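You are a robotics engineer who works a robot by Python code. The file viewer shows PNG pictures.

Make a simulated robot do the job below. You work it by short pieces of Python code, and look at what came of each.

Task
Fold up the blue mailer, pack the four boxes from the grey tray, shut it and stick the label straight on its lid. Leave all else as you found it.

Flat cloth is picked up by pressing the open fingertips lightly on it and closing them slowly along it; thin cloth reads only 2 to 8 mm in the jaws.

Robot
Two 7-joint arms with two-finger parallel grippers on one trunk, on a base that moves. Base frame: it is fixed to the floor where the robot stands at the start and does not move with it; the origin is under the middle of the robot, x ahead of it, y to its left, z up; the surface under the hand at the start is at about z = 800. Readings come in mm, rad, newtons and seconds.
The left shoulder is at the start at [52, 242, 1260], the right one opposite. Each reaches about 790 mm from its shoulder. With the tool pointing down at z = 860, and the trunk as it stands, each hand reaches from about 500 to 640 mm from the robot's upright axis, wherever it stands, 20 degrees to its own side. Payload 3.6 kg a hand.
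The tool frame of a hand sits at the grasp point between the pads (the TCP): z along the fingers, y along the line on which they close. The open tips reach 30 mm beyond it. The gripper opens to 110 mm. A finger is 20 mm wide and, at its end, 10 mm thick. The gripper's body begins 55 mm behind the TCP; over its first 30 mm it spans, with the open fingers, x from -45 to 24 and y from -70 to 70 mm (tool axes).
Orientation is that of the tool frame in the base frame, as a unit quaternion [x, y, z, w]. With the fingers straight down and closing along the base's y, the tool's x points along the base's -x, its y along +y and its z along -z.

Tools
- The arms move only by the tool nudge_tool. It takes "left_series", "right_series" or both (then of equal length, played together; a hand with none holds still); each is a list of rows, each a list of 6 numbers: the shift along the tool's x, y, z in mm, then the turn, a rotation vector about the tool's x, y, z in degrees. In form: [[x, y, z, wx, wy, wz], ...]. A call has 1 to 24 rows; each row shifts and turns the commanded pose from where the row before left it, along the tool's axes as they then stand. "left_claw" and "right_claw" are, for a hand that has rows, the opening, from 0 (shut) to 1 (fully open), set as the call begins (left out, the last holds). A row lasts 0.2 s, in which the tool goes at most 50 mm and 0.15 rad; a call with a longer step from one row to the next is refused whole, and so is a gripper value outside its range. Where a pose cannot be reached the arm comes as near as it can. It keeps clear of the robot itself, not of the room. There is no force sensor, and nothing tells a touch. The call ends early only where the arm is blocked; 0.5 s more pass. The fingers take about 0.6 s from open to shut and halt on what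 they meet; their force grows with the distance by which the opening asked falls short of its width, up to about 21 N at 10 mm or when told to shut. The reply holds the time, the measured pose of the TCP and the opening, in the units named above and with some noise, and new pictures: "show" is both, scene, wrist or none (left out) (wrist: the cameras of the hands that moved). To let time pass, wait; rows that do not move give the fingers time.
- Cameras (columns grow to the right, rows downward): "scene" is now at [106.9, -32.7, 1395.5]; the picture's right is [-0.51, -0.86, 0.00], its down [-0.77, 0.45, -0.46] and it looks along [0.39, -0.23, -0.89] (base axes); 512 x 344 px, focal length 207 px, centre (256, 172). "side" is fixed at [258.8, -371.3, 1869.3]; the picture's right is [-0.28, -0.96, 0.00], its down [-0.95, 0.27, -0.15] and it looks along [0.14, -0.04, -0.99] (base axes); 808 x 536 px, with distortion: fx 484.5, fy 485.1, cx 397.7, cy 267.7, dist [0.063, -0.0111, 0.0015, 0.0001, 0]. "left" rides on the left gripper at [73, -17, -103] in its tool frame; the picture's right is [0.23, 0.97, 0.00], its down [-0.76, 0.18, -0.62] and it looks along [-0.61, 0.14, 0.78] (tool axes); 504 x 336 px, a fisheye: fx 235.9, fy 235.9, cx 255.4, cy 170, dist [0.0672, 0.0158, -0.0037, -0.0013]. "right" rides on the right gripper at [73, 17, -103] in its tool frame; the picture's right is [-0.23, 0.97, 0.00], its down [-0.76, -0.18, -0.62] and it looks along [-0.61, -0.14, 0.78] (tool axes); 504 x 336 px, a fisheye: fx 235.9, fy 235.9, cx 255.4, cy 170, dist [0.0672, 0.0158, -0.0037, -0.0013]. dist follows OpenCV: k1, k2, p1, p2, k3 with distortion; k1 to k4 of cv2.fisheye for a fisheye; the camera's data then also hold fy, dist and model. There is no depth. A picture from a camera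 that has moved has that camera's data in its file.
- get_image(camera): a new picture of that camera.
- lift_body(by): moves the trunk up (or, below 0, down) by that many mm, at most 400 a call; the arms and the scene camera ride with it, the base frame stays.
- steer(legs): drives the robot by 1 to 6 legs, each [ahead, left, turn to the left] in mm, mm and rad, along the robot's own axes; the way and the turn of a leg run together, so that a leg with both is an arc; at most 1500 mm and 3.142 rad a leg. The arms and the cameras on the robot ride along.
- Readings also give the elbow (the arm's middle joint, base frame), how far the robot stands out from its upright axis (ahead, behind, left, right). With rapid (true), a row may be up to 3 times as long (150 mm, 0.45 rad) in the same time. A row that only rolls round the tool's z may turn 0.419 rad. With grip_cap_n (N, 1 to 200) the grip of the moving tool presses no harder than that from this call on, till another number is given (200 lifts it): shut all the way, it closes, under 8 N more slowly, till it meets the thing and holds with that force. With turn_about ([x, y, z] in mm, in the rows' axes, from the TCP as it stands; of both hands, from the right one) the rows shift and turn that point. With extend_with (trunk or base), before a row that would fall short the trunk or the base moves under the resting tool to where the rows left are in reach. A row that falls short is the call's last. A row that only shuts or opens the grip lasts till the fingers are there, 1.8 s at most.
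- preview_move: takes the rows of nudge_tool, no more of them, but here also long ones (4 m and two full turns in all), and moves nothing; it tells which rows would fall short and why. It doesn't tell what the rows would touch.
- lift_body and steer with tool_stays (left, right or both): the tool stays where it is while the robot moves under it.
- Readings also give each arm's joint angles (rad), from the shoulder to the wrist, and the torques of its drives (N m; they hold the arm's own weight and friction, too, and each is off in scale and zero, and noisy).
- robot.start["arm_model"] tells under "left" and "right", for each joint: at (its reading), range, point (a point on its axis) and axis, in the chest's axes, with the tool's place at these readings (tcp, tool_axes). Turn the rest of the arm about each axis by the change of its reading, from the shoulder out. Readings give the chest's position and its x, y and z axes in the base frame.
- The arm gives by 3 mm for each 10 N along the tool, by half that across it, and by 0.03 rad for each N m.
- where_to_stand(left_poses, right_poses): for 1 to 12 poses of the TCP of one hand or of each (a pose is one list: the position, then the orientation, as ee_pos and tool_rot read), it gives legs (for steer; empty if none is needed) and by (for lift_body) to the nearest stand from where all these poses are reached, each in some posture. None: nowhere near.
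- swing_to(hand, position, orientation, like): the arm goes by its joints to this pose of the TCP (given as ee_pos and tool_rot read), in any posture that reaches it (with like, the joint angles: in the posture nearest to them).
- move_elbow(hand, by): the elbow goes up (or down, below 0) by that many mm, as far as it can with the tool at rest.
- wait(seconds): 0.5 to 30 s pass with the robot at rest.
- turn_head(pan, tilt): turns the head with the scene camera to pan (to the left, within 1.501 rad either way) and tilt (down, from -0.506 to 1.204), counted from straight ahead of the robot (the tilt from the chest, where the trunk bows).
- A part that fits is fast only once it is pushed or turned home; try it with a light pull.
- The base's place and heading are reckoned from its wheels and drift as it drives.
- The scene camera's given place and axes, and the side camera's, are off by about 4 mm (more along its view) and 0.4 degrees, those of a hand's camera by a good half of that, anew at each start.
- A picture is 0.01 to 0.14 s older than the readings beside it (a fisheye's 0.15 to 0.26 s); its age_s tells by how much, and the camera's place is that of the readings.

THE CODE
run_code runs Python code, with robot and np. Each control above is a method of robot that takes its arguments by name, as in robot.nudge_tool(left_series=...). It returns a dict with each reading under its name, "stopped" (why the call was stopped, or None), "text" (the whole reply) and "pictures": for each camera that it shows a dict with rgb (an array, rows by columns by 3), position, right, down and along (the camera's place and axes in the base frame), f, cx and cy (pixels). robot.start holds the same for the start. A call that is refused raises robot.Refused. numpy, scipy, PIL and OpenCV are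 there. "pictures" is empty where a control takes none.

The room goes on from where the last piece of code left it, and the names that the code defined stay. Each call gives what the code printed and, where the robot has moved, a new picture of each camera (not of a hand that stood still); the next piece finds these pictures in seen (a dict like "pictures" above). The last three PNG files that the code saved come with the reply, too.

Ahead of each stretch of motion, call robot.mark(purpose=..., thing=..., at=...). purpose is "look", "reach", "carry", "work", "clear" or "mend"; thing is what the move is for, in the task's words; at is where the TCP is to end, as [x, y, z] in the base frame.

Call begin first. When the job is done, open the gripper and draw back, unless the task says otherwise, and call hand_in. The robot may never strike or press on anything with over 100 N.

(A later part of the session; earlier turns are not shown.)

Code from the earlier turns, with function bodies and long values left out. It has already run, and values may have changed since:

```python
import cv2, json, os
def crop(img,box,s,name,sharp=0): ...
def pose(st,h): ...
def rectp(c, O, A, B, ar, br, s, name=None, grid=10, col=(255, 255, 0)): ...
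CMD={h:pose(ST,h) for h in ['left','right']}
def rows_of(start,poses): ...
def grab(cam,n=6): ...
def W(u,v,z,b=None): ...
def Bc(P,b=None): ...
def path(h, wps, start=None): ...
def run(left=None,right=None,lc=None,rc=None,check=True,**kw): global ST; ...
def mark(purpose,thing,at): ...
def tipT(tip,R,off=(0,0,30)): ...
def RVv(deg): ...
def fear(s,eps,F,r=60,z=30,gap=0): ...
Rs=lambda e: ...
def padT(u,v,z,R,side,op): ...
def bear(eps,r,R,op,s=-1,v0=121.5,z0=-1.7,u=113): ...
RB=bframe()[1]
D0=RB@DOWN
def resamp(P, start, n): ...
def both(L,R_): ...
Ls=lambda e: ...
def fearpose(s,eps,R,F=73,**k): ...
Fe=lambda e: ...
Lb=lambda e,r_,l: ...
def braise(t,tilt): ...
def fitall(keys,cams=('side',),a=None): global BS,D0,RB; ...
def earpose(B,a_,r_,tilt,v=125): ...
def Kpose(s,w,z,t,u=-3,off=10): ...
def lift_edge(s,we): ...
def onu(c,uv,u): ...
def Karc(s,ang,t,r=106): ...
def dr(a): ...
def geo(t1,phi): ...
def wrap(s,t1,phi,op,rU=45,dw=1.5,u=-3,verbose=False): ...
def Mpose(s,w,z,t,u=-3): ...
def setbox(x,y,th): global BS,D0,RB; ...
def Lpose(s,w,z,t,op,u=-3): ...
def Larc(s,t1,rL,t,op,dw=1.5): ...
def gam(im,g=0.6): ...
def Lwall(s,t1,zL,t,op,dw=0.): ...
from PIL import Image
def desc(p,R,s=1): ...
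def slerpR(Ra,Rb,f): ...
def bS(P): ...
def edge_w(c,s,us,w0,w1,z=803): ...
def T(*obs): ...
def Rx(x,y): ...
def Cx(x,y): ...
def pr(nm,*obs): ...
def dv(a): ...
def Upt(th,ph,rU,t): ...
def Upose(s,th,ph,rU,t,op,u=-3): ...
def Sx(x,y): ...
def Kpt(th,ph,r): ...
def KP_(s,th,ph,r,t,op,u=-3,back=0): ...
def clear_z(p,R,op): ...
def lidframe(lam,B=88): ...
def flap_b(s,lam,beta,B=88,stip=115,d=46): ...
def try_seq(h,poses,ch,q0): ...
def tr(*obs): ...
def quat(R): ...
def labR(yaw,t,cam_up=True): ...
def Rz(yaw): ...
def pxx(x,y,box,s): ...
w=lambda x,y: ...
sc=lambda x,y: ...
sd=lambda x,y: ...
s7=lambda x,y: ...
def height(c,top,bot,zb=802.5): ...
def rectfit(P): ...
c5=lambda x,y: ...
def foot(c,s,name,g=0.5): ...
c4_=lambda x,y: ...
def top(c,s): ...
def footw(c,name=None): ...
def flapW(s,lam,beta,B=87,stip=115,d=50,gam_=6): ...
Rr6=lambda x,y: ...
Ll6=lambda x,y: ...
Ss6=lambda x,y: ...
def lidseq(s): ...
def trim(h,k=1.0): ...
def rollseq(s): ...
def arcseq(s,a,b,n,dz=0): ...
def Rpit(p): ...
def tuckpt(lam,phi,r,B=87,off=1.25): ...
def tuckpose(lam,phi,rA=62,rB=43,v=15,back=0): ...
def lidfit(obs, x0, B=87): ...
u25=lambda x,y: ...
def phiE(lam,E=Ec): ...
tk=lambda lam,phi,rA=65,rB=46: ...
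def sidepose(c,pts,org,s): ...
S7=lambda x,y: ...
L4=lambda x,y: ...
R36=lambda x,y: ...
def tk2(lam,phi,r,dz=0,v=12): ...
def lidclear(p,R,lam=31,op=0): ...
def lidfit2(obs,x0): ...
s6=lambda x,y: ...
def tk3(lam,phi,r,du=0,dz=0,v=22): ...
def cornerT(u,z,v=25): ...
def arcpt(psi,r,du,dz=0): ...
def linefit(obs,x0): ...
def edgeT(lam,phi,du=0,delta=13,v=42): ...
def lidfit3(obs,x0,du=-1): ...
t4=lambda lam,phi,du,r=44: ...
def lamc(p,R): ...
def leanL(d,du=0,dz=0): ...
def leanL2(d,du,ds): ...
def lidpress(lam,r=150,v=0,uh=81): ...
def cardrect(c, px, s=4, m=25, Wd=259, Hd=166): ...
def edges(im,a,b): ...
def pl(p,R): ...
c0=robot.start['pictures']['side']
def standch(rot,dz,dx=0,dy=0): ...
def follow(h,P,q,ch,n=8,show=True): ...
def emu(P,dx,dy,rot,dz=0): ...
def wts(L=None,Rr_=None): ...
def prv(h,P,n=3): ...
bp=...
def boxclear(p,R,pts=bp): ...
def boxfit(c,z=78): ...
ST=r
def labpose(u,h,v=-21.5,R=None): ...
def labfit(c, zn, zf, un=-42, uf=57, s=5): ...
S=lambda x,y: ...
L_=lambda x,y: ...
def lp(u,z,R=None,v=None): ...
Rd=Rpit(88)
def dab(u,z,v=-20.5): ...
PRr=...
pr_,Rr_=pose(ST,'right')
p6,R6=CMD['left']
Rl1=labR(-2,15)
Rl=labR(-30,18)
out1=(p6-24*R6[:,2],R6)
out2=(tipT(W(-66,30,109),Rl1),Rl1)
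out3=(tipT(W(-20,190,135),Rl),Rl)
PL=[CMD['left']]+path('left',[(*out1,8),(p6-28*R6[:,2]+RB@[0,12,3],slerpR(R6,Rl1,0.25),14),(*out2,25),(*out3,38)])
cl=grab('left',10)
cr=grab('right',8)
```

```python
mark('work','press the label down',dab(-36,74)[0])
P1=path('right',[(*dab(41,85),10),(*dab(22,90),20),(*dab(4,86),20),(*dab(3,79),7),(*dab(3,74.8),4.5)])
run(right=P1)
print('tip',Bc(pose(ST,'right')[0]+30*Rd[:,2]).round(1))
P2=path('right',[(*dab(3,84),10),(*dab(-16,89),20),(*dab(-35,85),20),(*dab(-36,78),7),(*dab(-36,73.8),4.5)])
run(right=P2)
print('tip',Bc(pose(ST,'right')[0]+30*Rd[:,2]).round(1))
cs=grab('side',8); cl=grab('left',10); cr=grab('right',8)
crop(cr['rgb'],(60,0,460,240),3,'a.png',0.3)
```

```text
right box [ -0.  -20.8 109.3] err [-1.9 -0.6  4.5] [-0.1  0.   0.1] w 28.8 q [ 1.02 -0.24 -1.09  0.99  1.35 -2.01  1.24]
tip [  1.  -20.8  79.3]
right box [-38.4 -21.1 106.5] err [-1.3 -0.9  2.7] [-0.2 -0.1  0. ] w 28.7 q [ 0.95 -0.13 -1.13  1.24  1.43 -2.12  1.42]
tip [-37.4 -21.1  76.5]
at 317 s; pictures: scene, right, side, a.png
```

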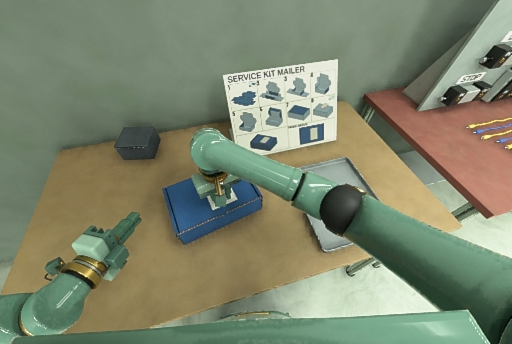

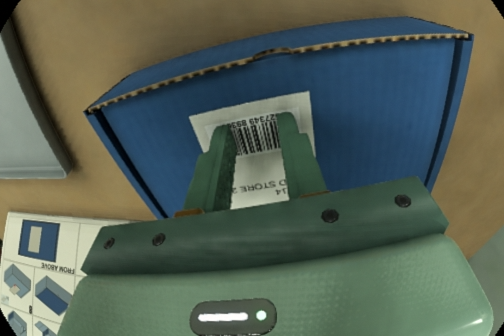

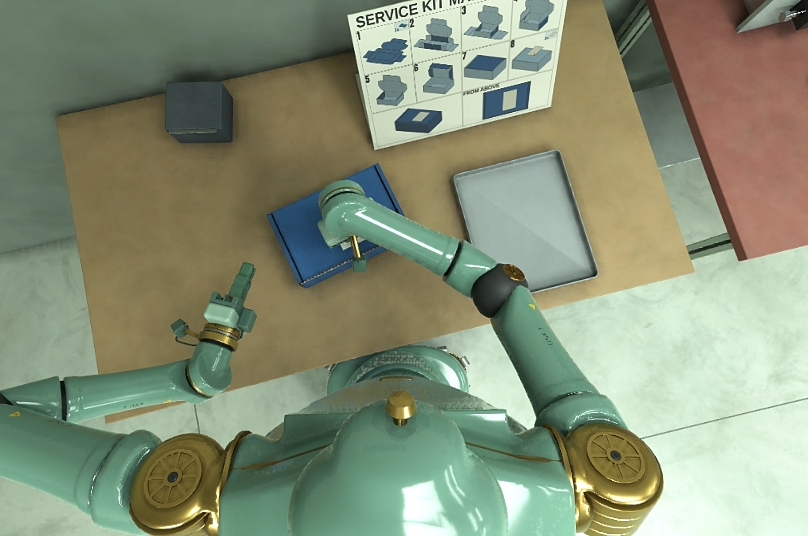

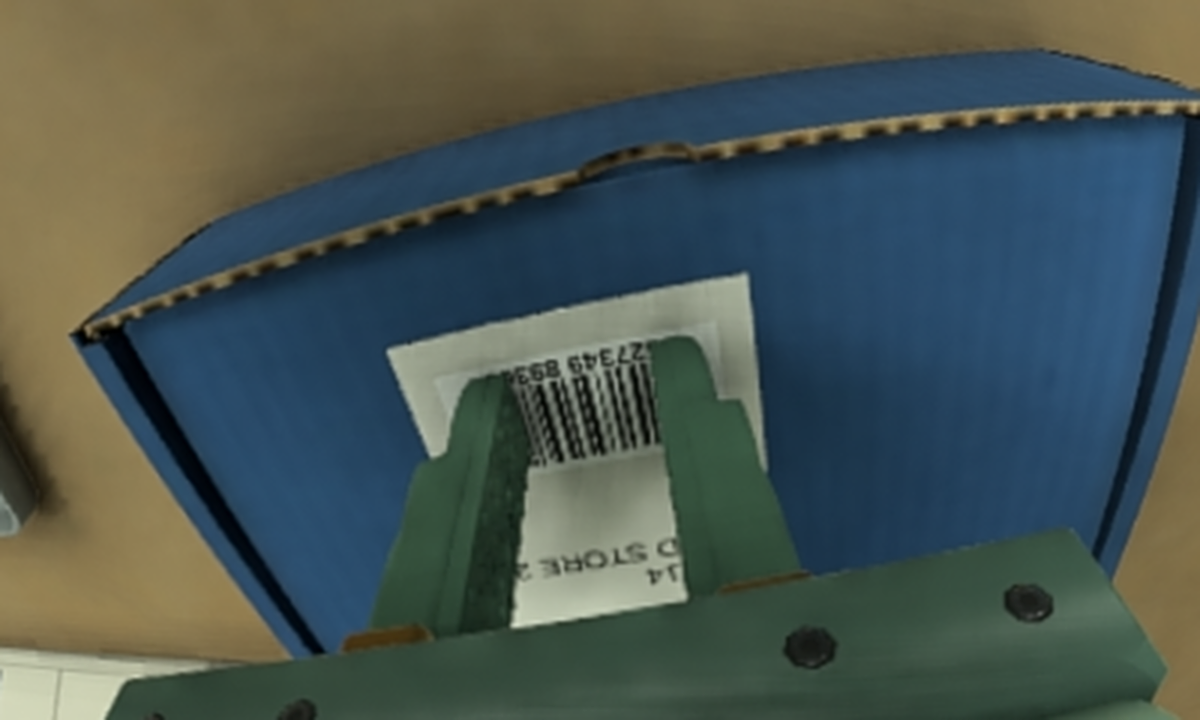

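```python
mark('work','press the label down',dab(-36,71.5)[0])
run(right=[dab(-36,71.5),dab(-36,71.5)])
print('tip',Bc(pose(ST,'right')[0]+30*Rd[:,2]).round(1))
Rf=Rpit(75); fin=(tipT(W(-90,-215,200),Rf),Rf)
mark('clear','the blue mailer',fin[0])
run(right=path('right',[(*dab(-36,82),11),(*dab(-38,108,-24),26)]))
cr1=grab('right',8); cl1=grab('left',8)
run(right=path('right',[(*fin,38)]),left=[CMD['left']],rc=1,lc=1)
cs=grab('side',16); cc=grab('scene',10); cr=grab('right',8); cl=grab('left',8)
print(boxfit(cs)[1]); print(labfit(cs,77,79,-54,59.5))
rectp(cs,W(0,0,79),-RB[:,1],RB[:,0],(-140,140),(-100,100),4,name='a.png',grid=20)
crop(cr1['rgb'],(60,0,480,240),3,'b.png',0.3)
crop(cc['rgb'],(150,145,280,255),8,'c.png',0.4)
```

```text
right box [-38.3 -21.2 106.4] err [-1.2 -0.9  4.9] [-0.2 -0.1  0. ] w 28.7 q [ 0.95 -0.13 -1.13  1.24  1.43 -2.12  1.42]
tip [-37.3 -21.2  76.4]
right box [-40.  -24.8 138. ] err [-0.8 -1.   0. ] [-0.2 -0.1  0. ] w 28.8 q [ 0.99 -0.11 -1.12  1.33  1.55 -2.24  1.53]
left box [-37.9 208.4 143.9] err [ 3.9  0.8 -0.4] [-0.   0.1 -0.3] w 109.8 q [ 1.16  1.35 -2.28  2.33 -0.73 -1.25  0.93]
right box [ -97.9 -213.6  231.3] err [-0.4  1.4  2.3] [-0.1 -0.1  0.1] w 109.7 q [ 0.98  0.49 -0.87  1.96  1.78 -2.34  1.5 ]
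{'gapL': (np.float64(119.56), np.float64(0.07)), 'gapR': (np.float64(-119.26), np.float64(-0.09)), 'back': (np.float64(82.12), np.float64(0.0)), 'front': (np.float64(-81.92), np.float64(0.07))}
{'far u,yaw': (58.6, 0.04), 'far v,w': (-20.4, 76.6), 'near u,yaw': (-56.1, 0.19), 'near v,w': (-20.4, 76.3)}
at 320 s; pictures: scene, right, left, side, a.png, b.png, c.png
```

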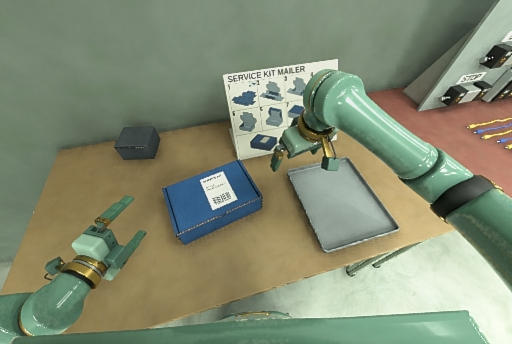

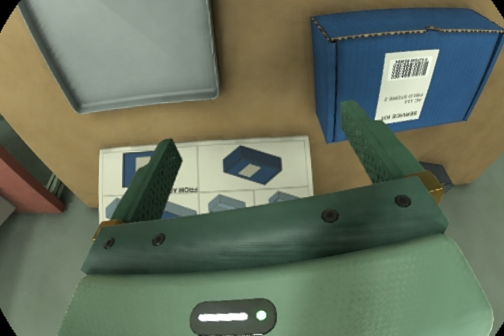

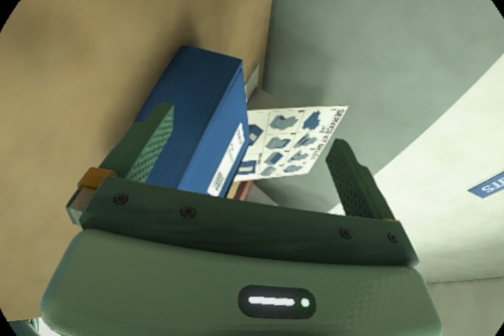

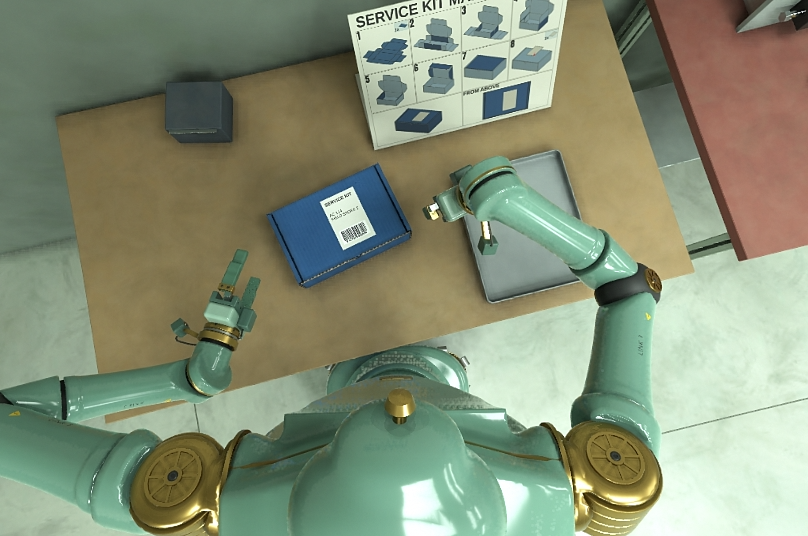

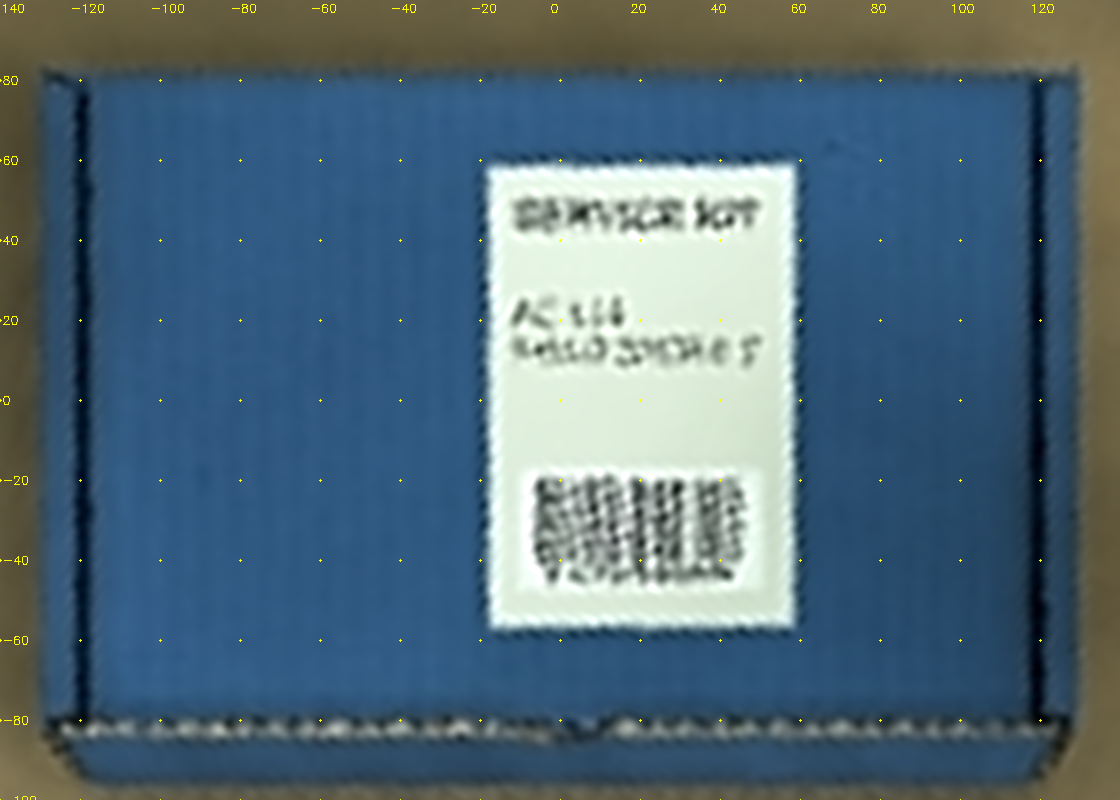

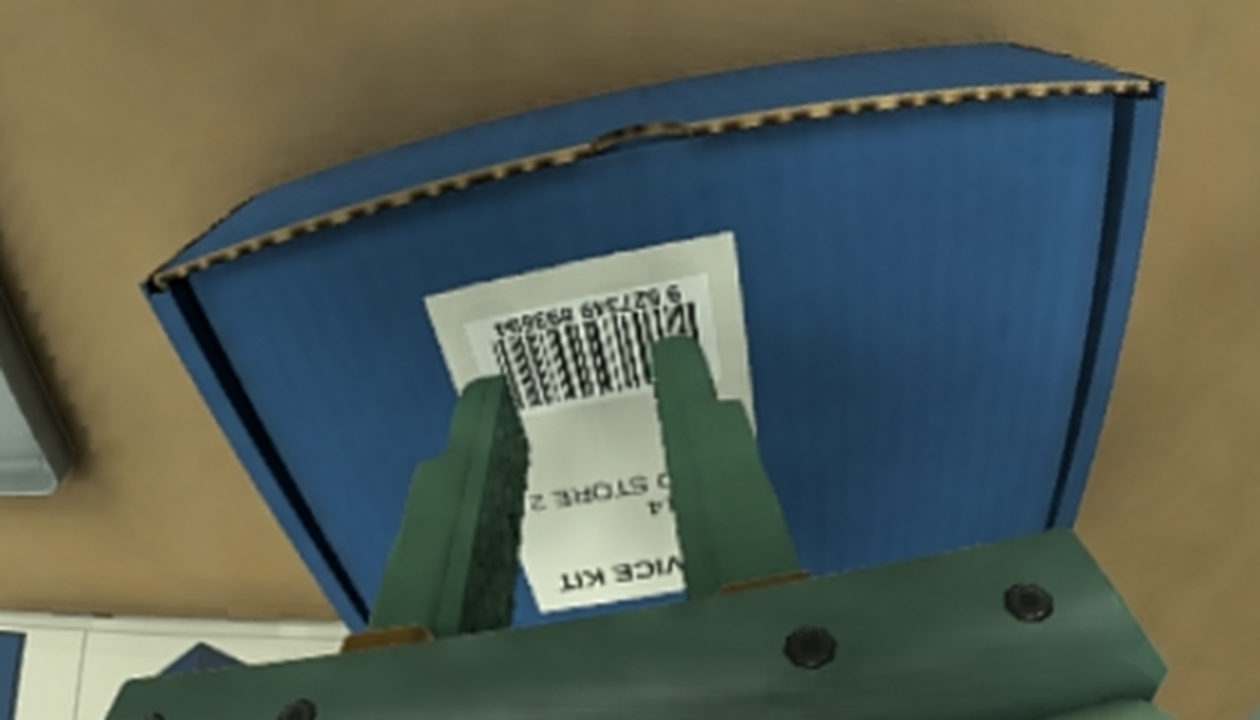

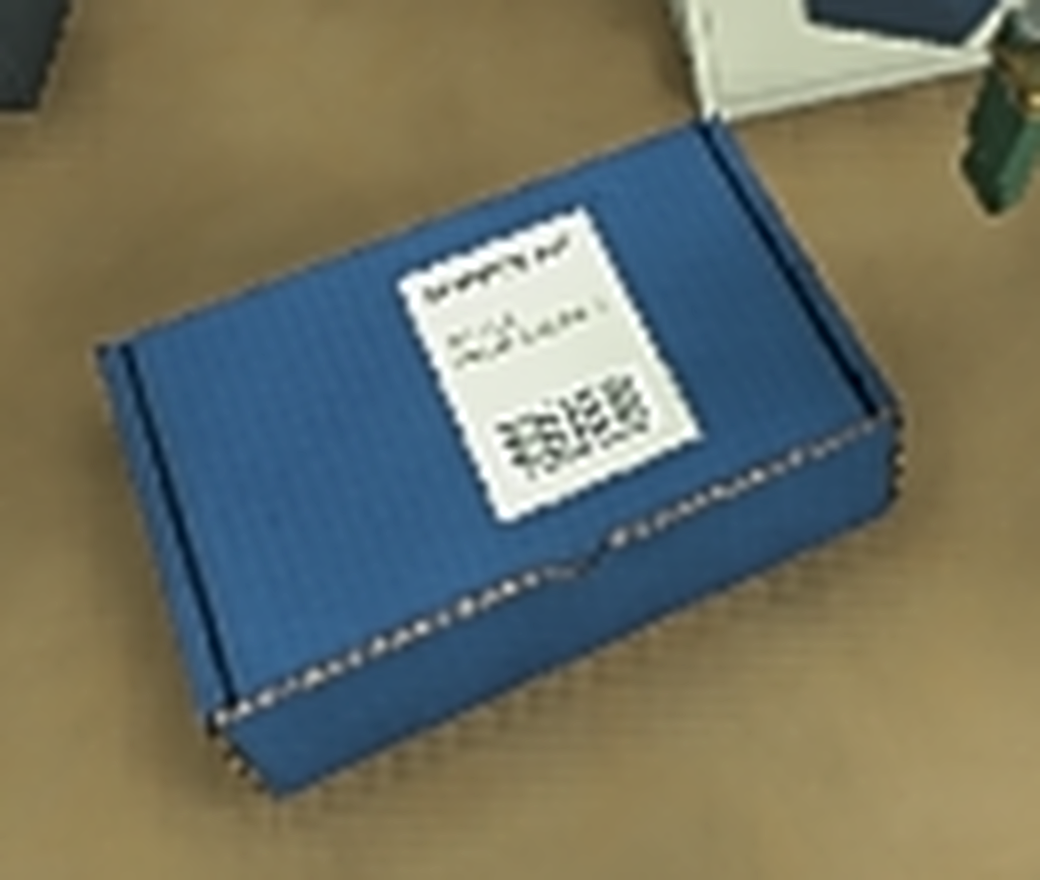

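```python
r=robot.wait(seconds=3)
cr2=grab('right',10); cs2=grab('side',10); cl2=grab('left',10)
A=cv2.resize(cr['rgb'][0:150,300:504],None,fx=3,fy=3,interpolation=cv2.INTER_CUBIC); B_=cv2.resize(cr2['rgb'][0:150,300:504],None,fx=3,fy=3,interpolation=cv2.INTER_CUBIC)
Image.fromarray(np.hstack([gam(A,0.8),gam(B_,0.8)])).save('a.png')
Image.fromarray(np.vstack([c0['rgb'][:330],cs2['rgb'][:330]])).save('b.png')
crop(gam(cl2['rgb'],0.8),(150,30,280,210),6,'c.png',0.3)
print(labfit(cs2,77,79,-55,58.5))
```

```text
{'far u,yaw': (58.6, 0.05), 'far v,w': (-20.4, 76.6), 'near u,yaw': (-56.1, 0.18), 'near v,w': (-20.4, 76.4)}
at 323 s; pictures: scene, side, a.png, b.png, c.png
```

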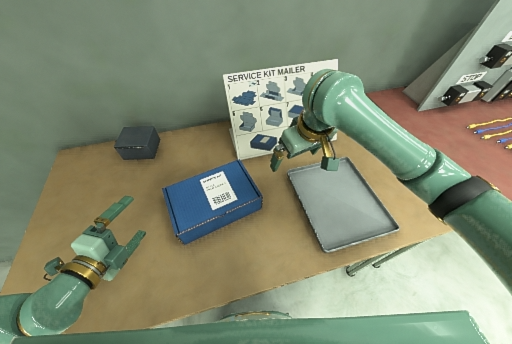

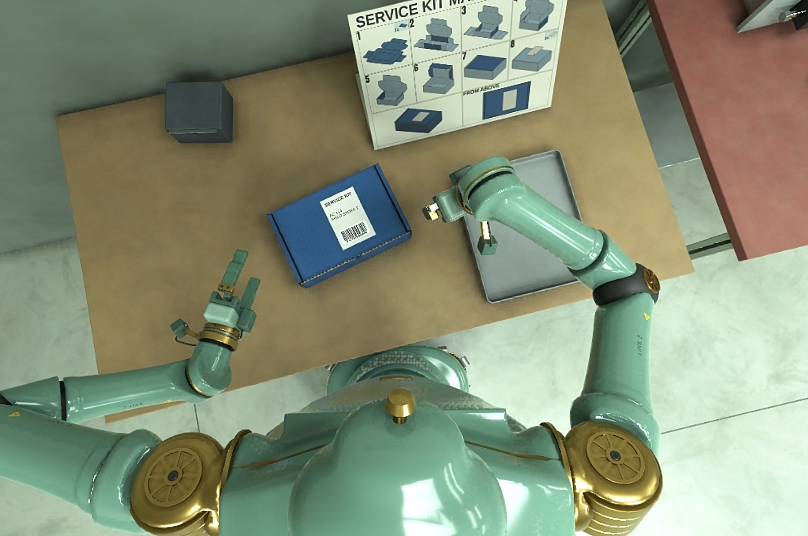

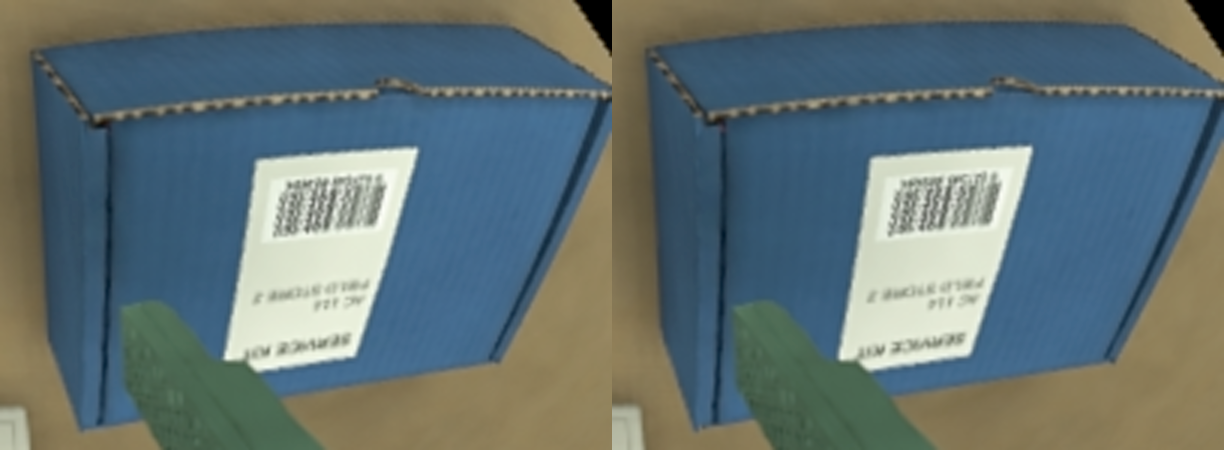

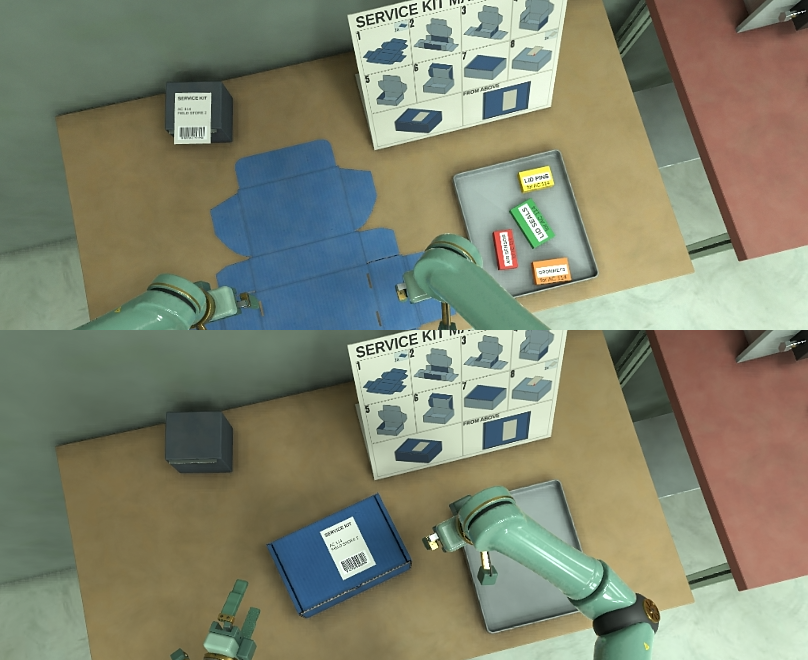

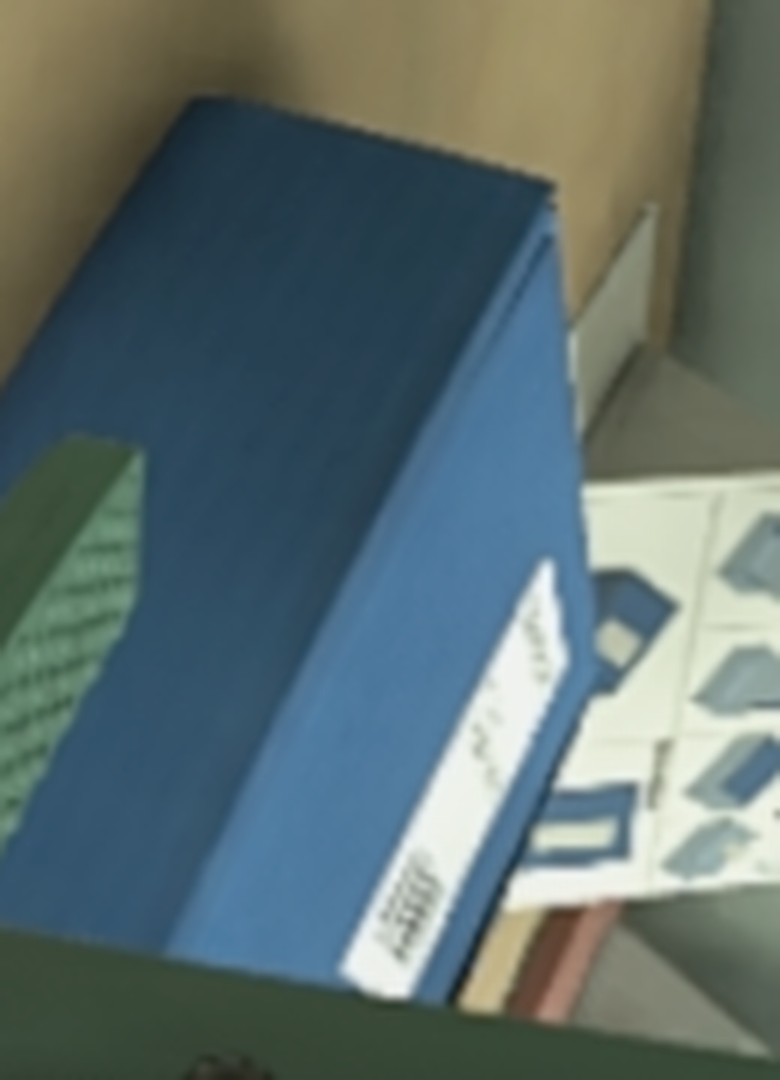

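Request:
hand_in()

```text
Handed in.
```

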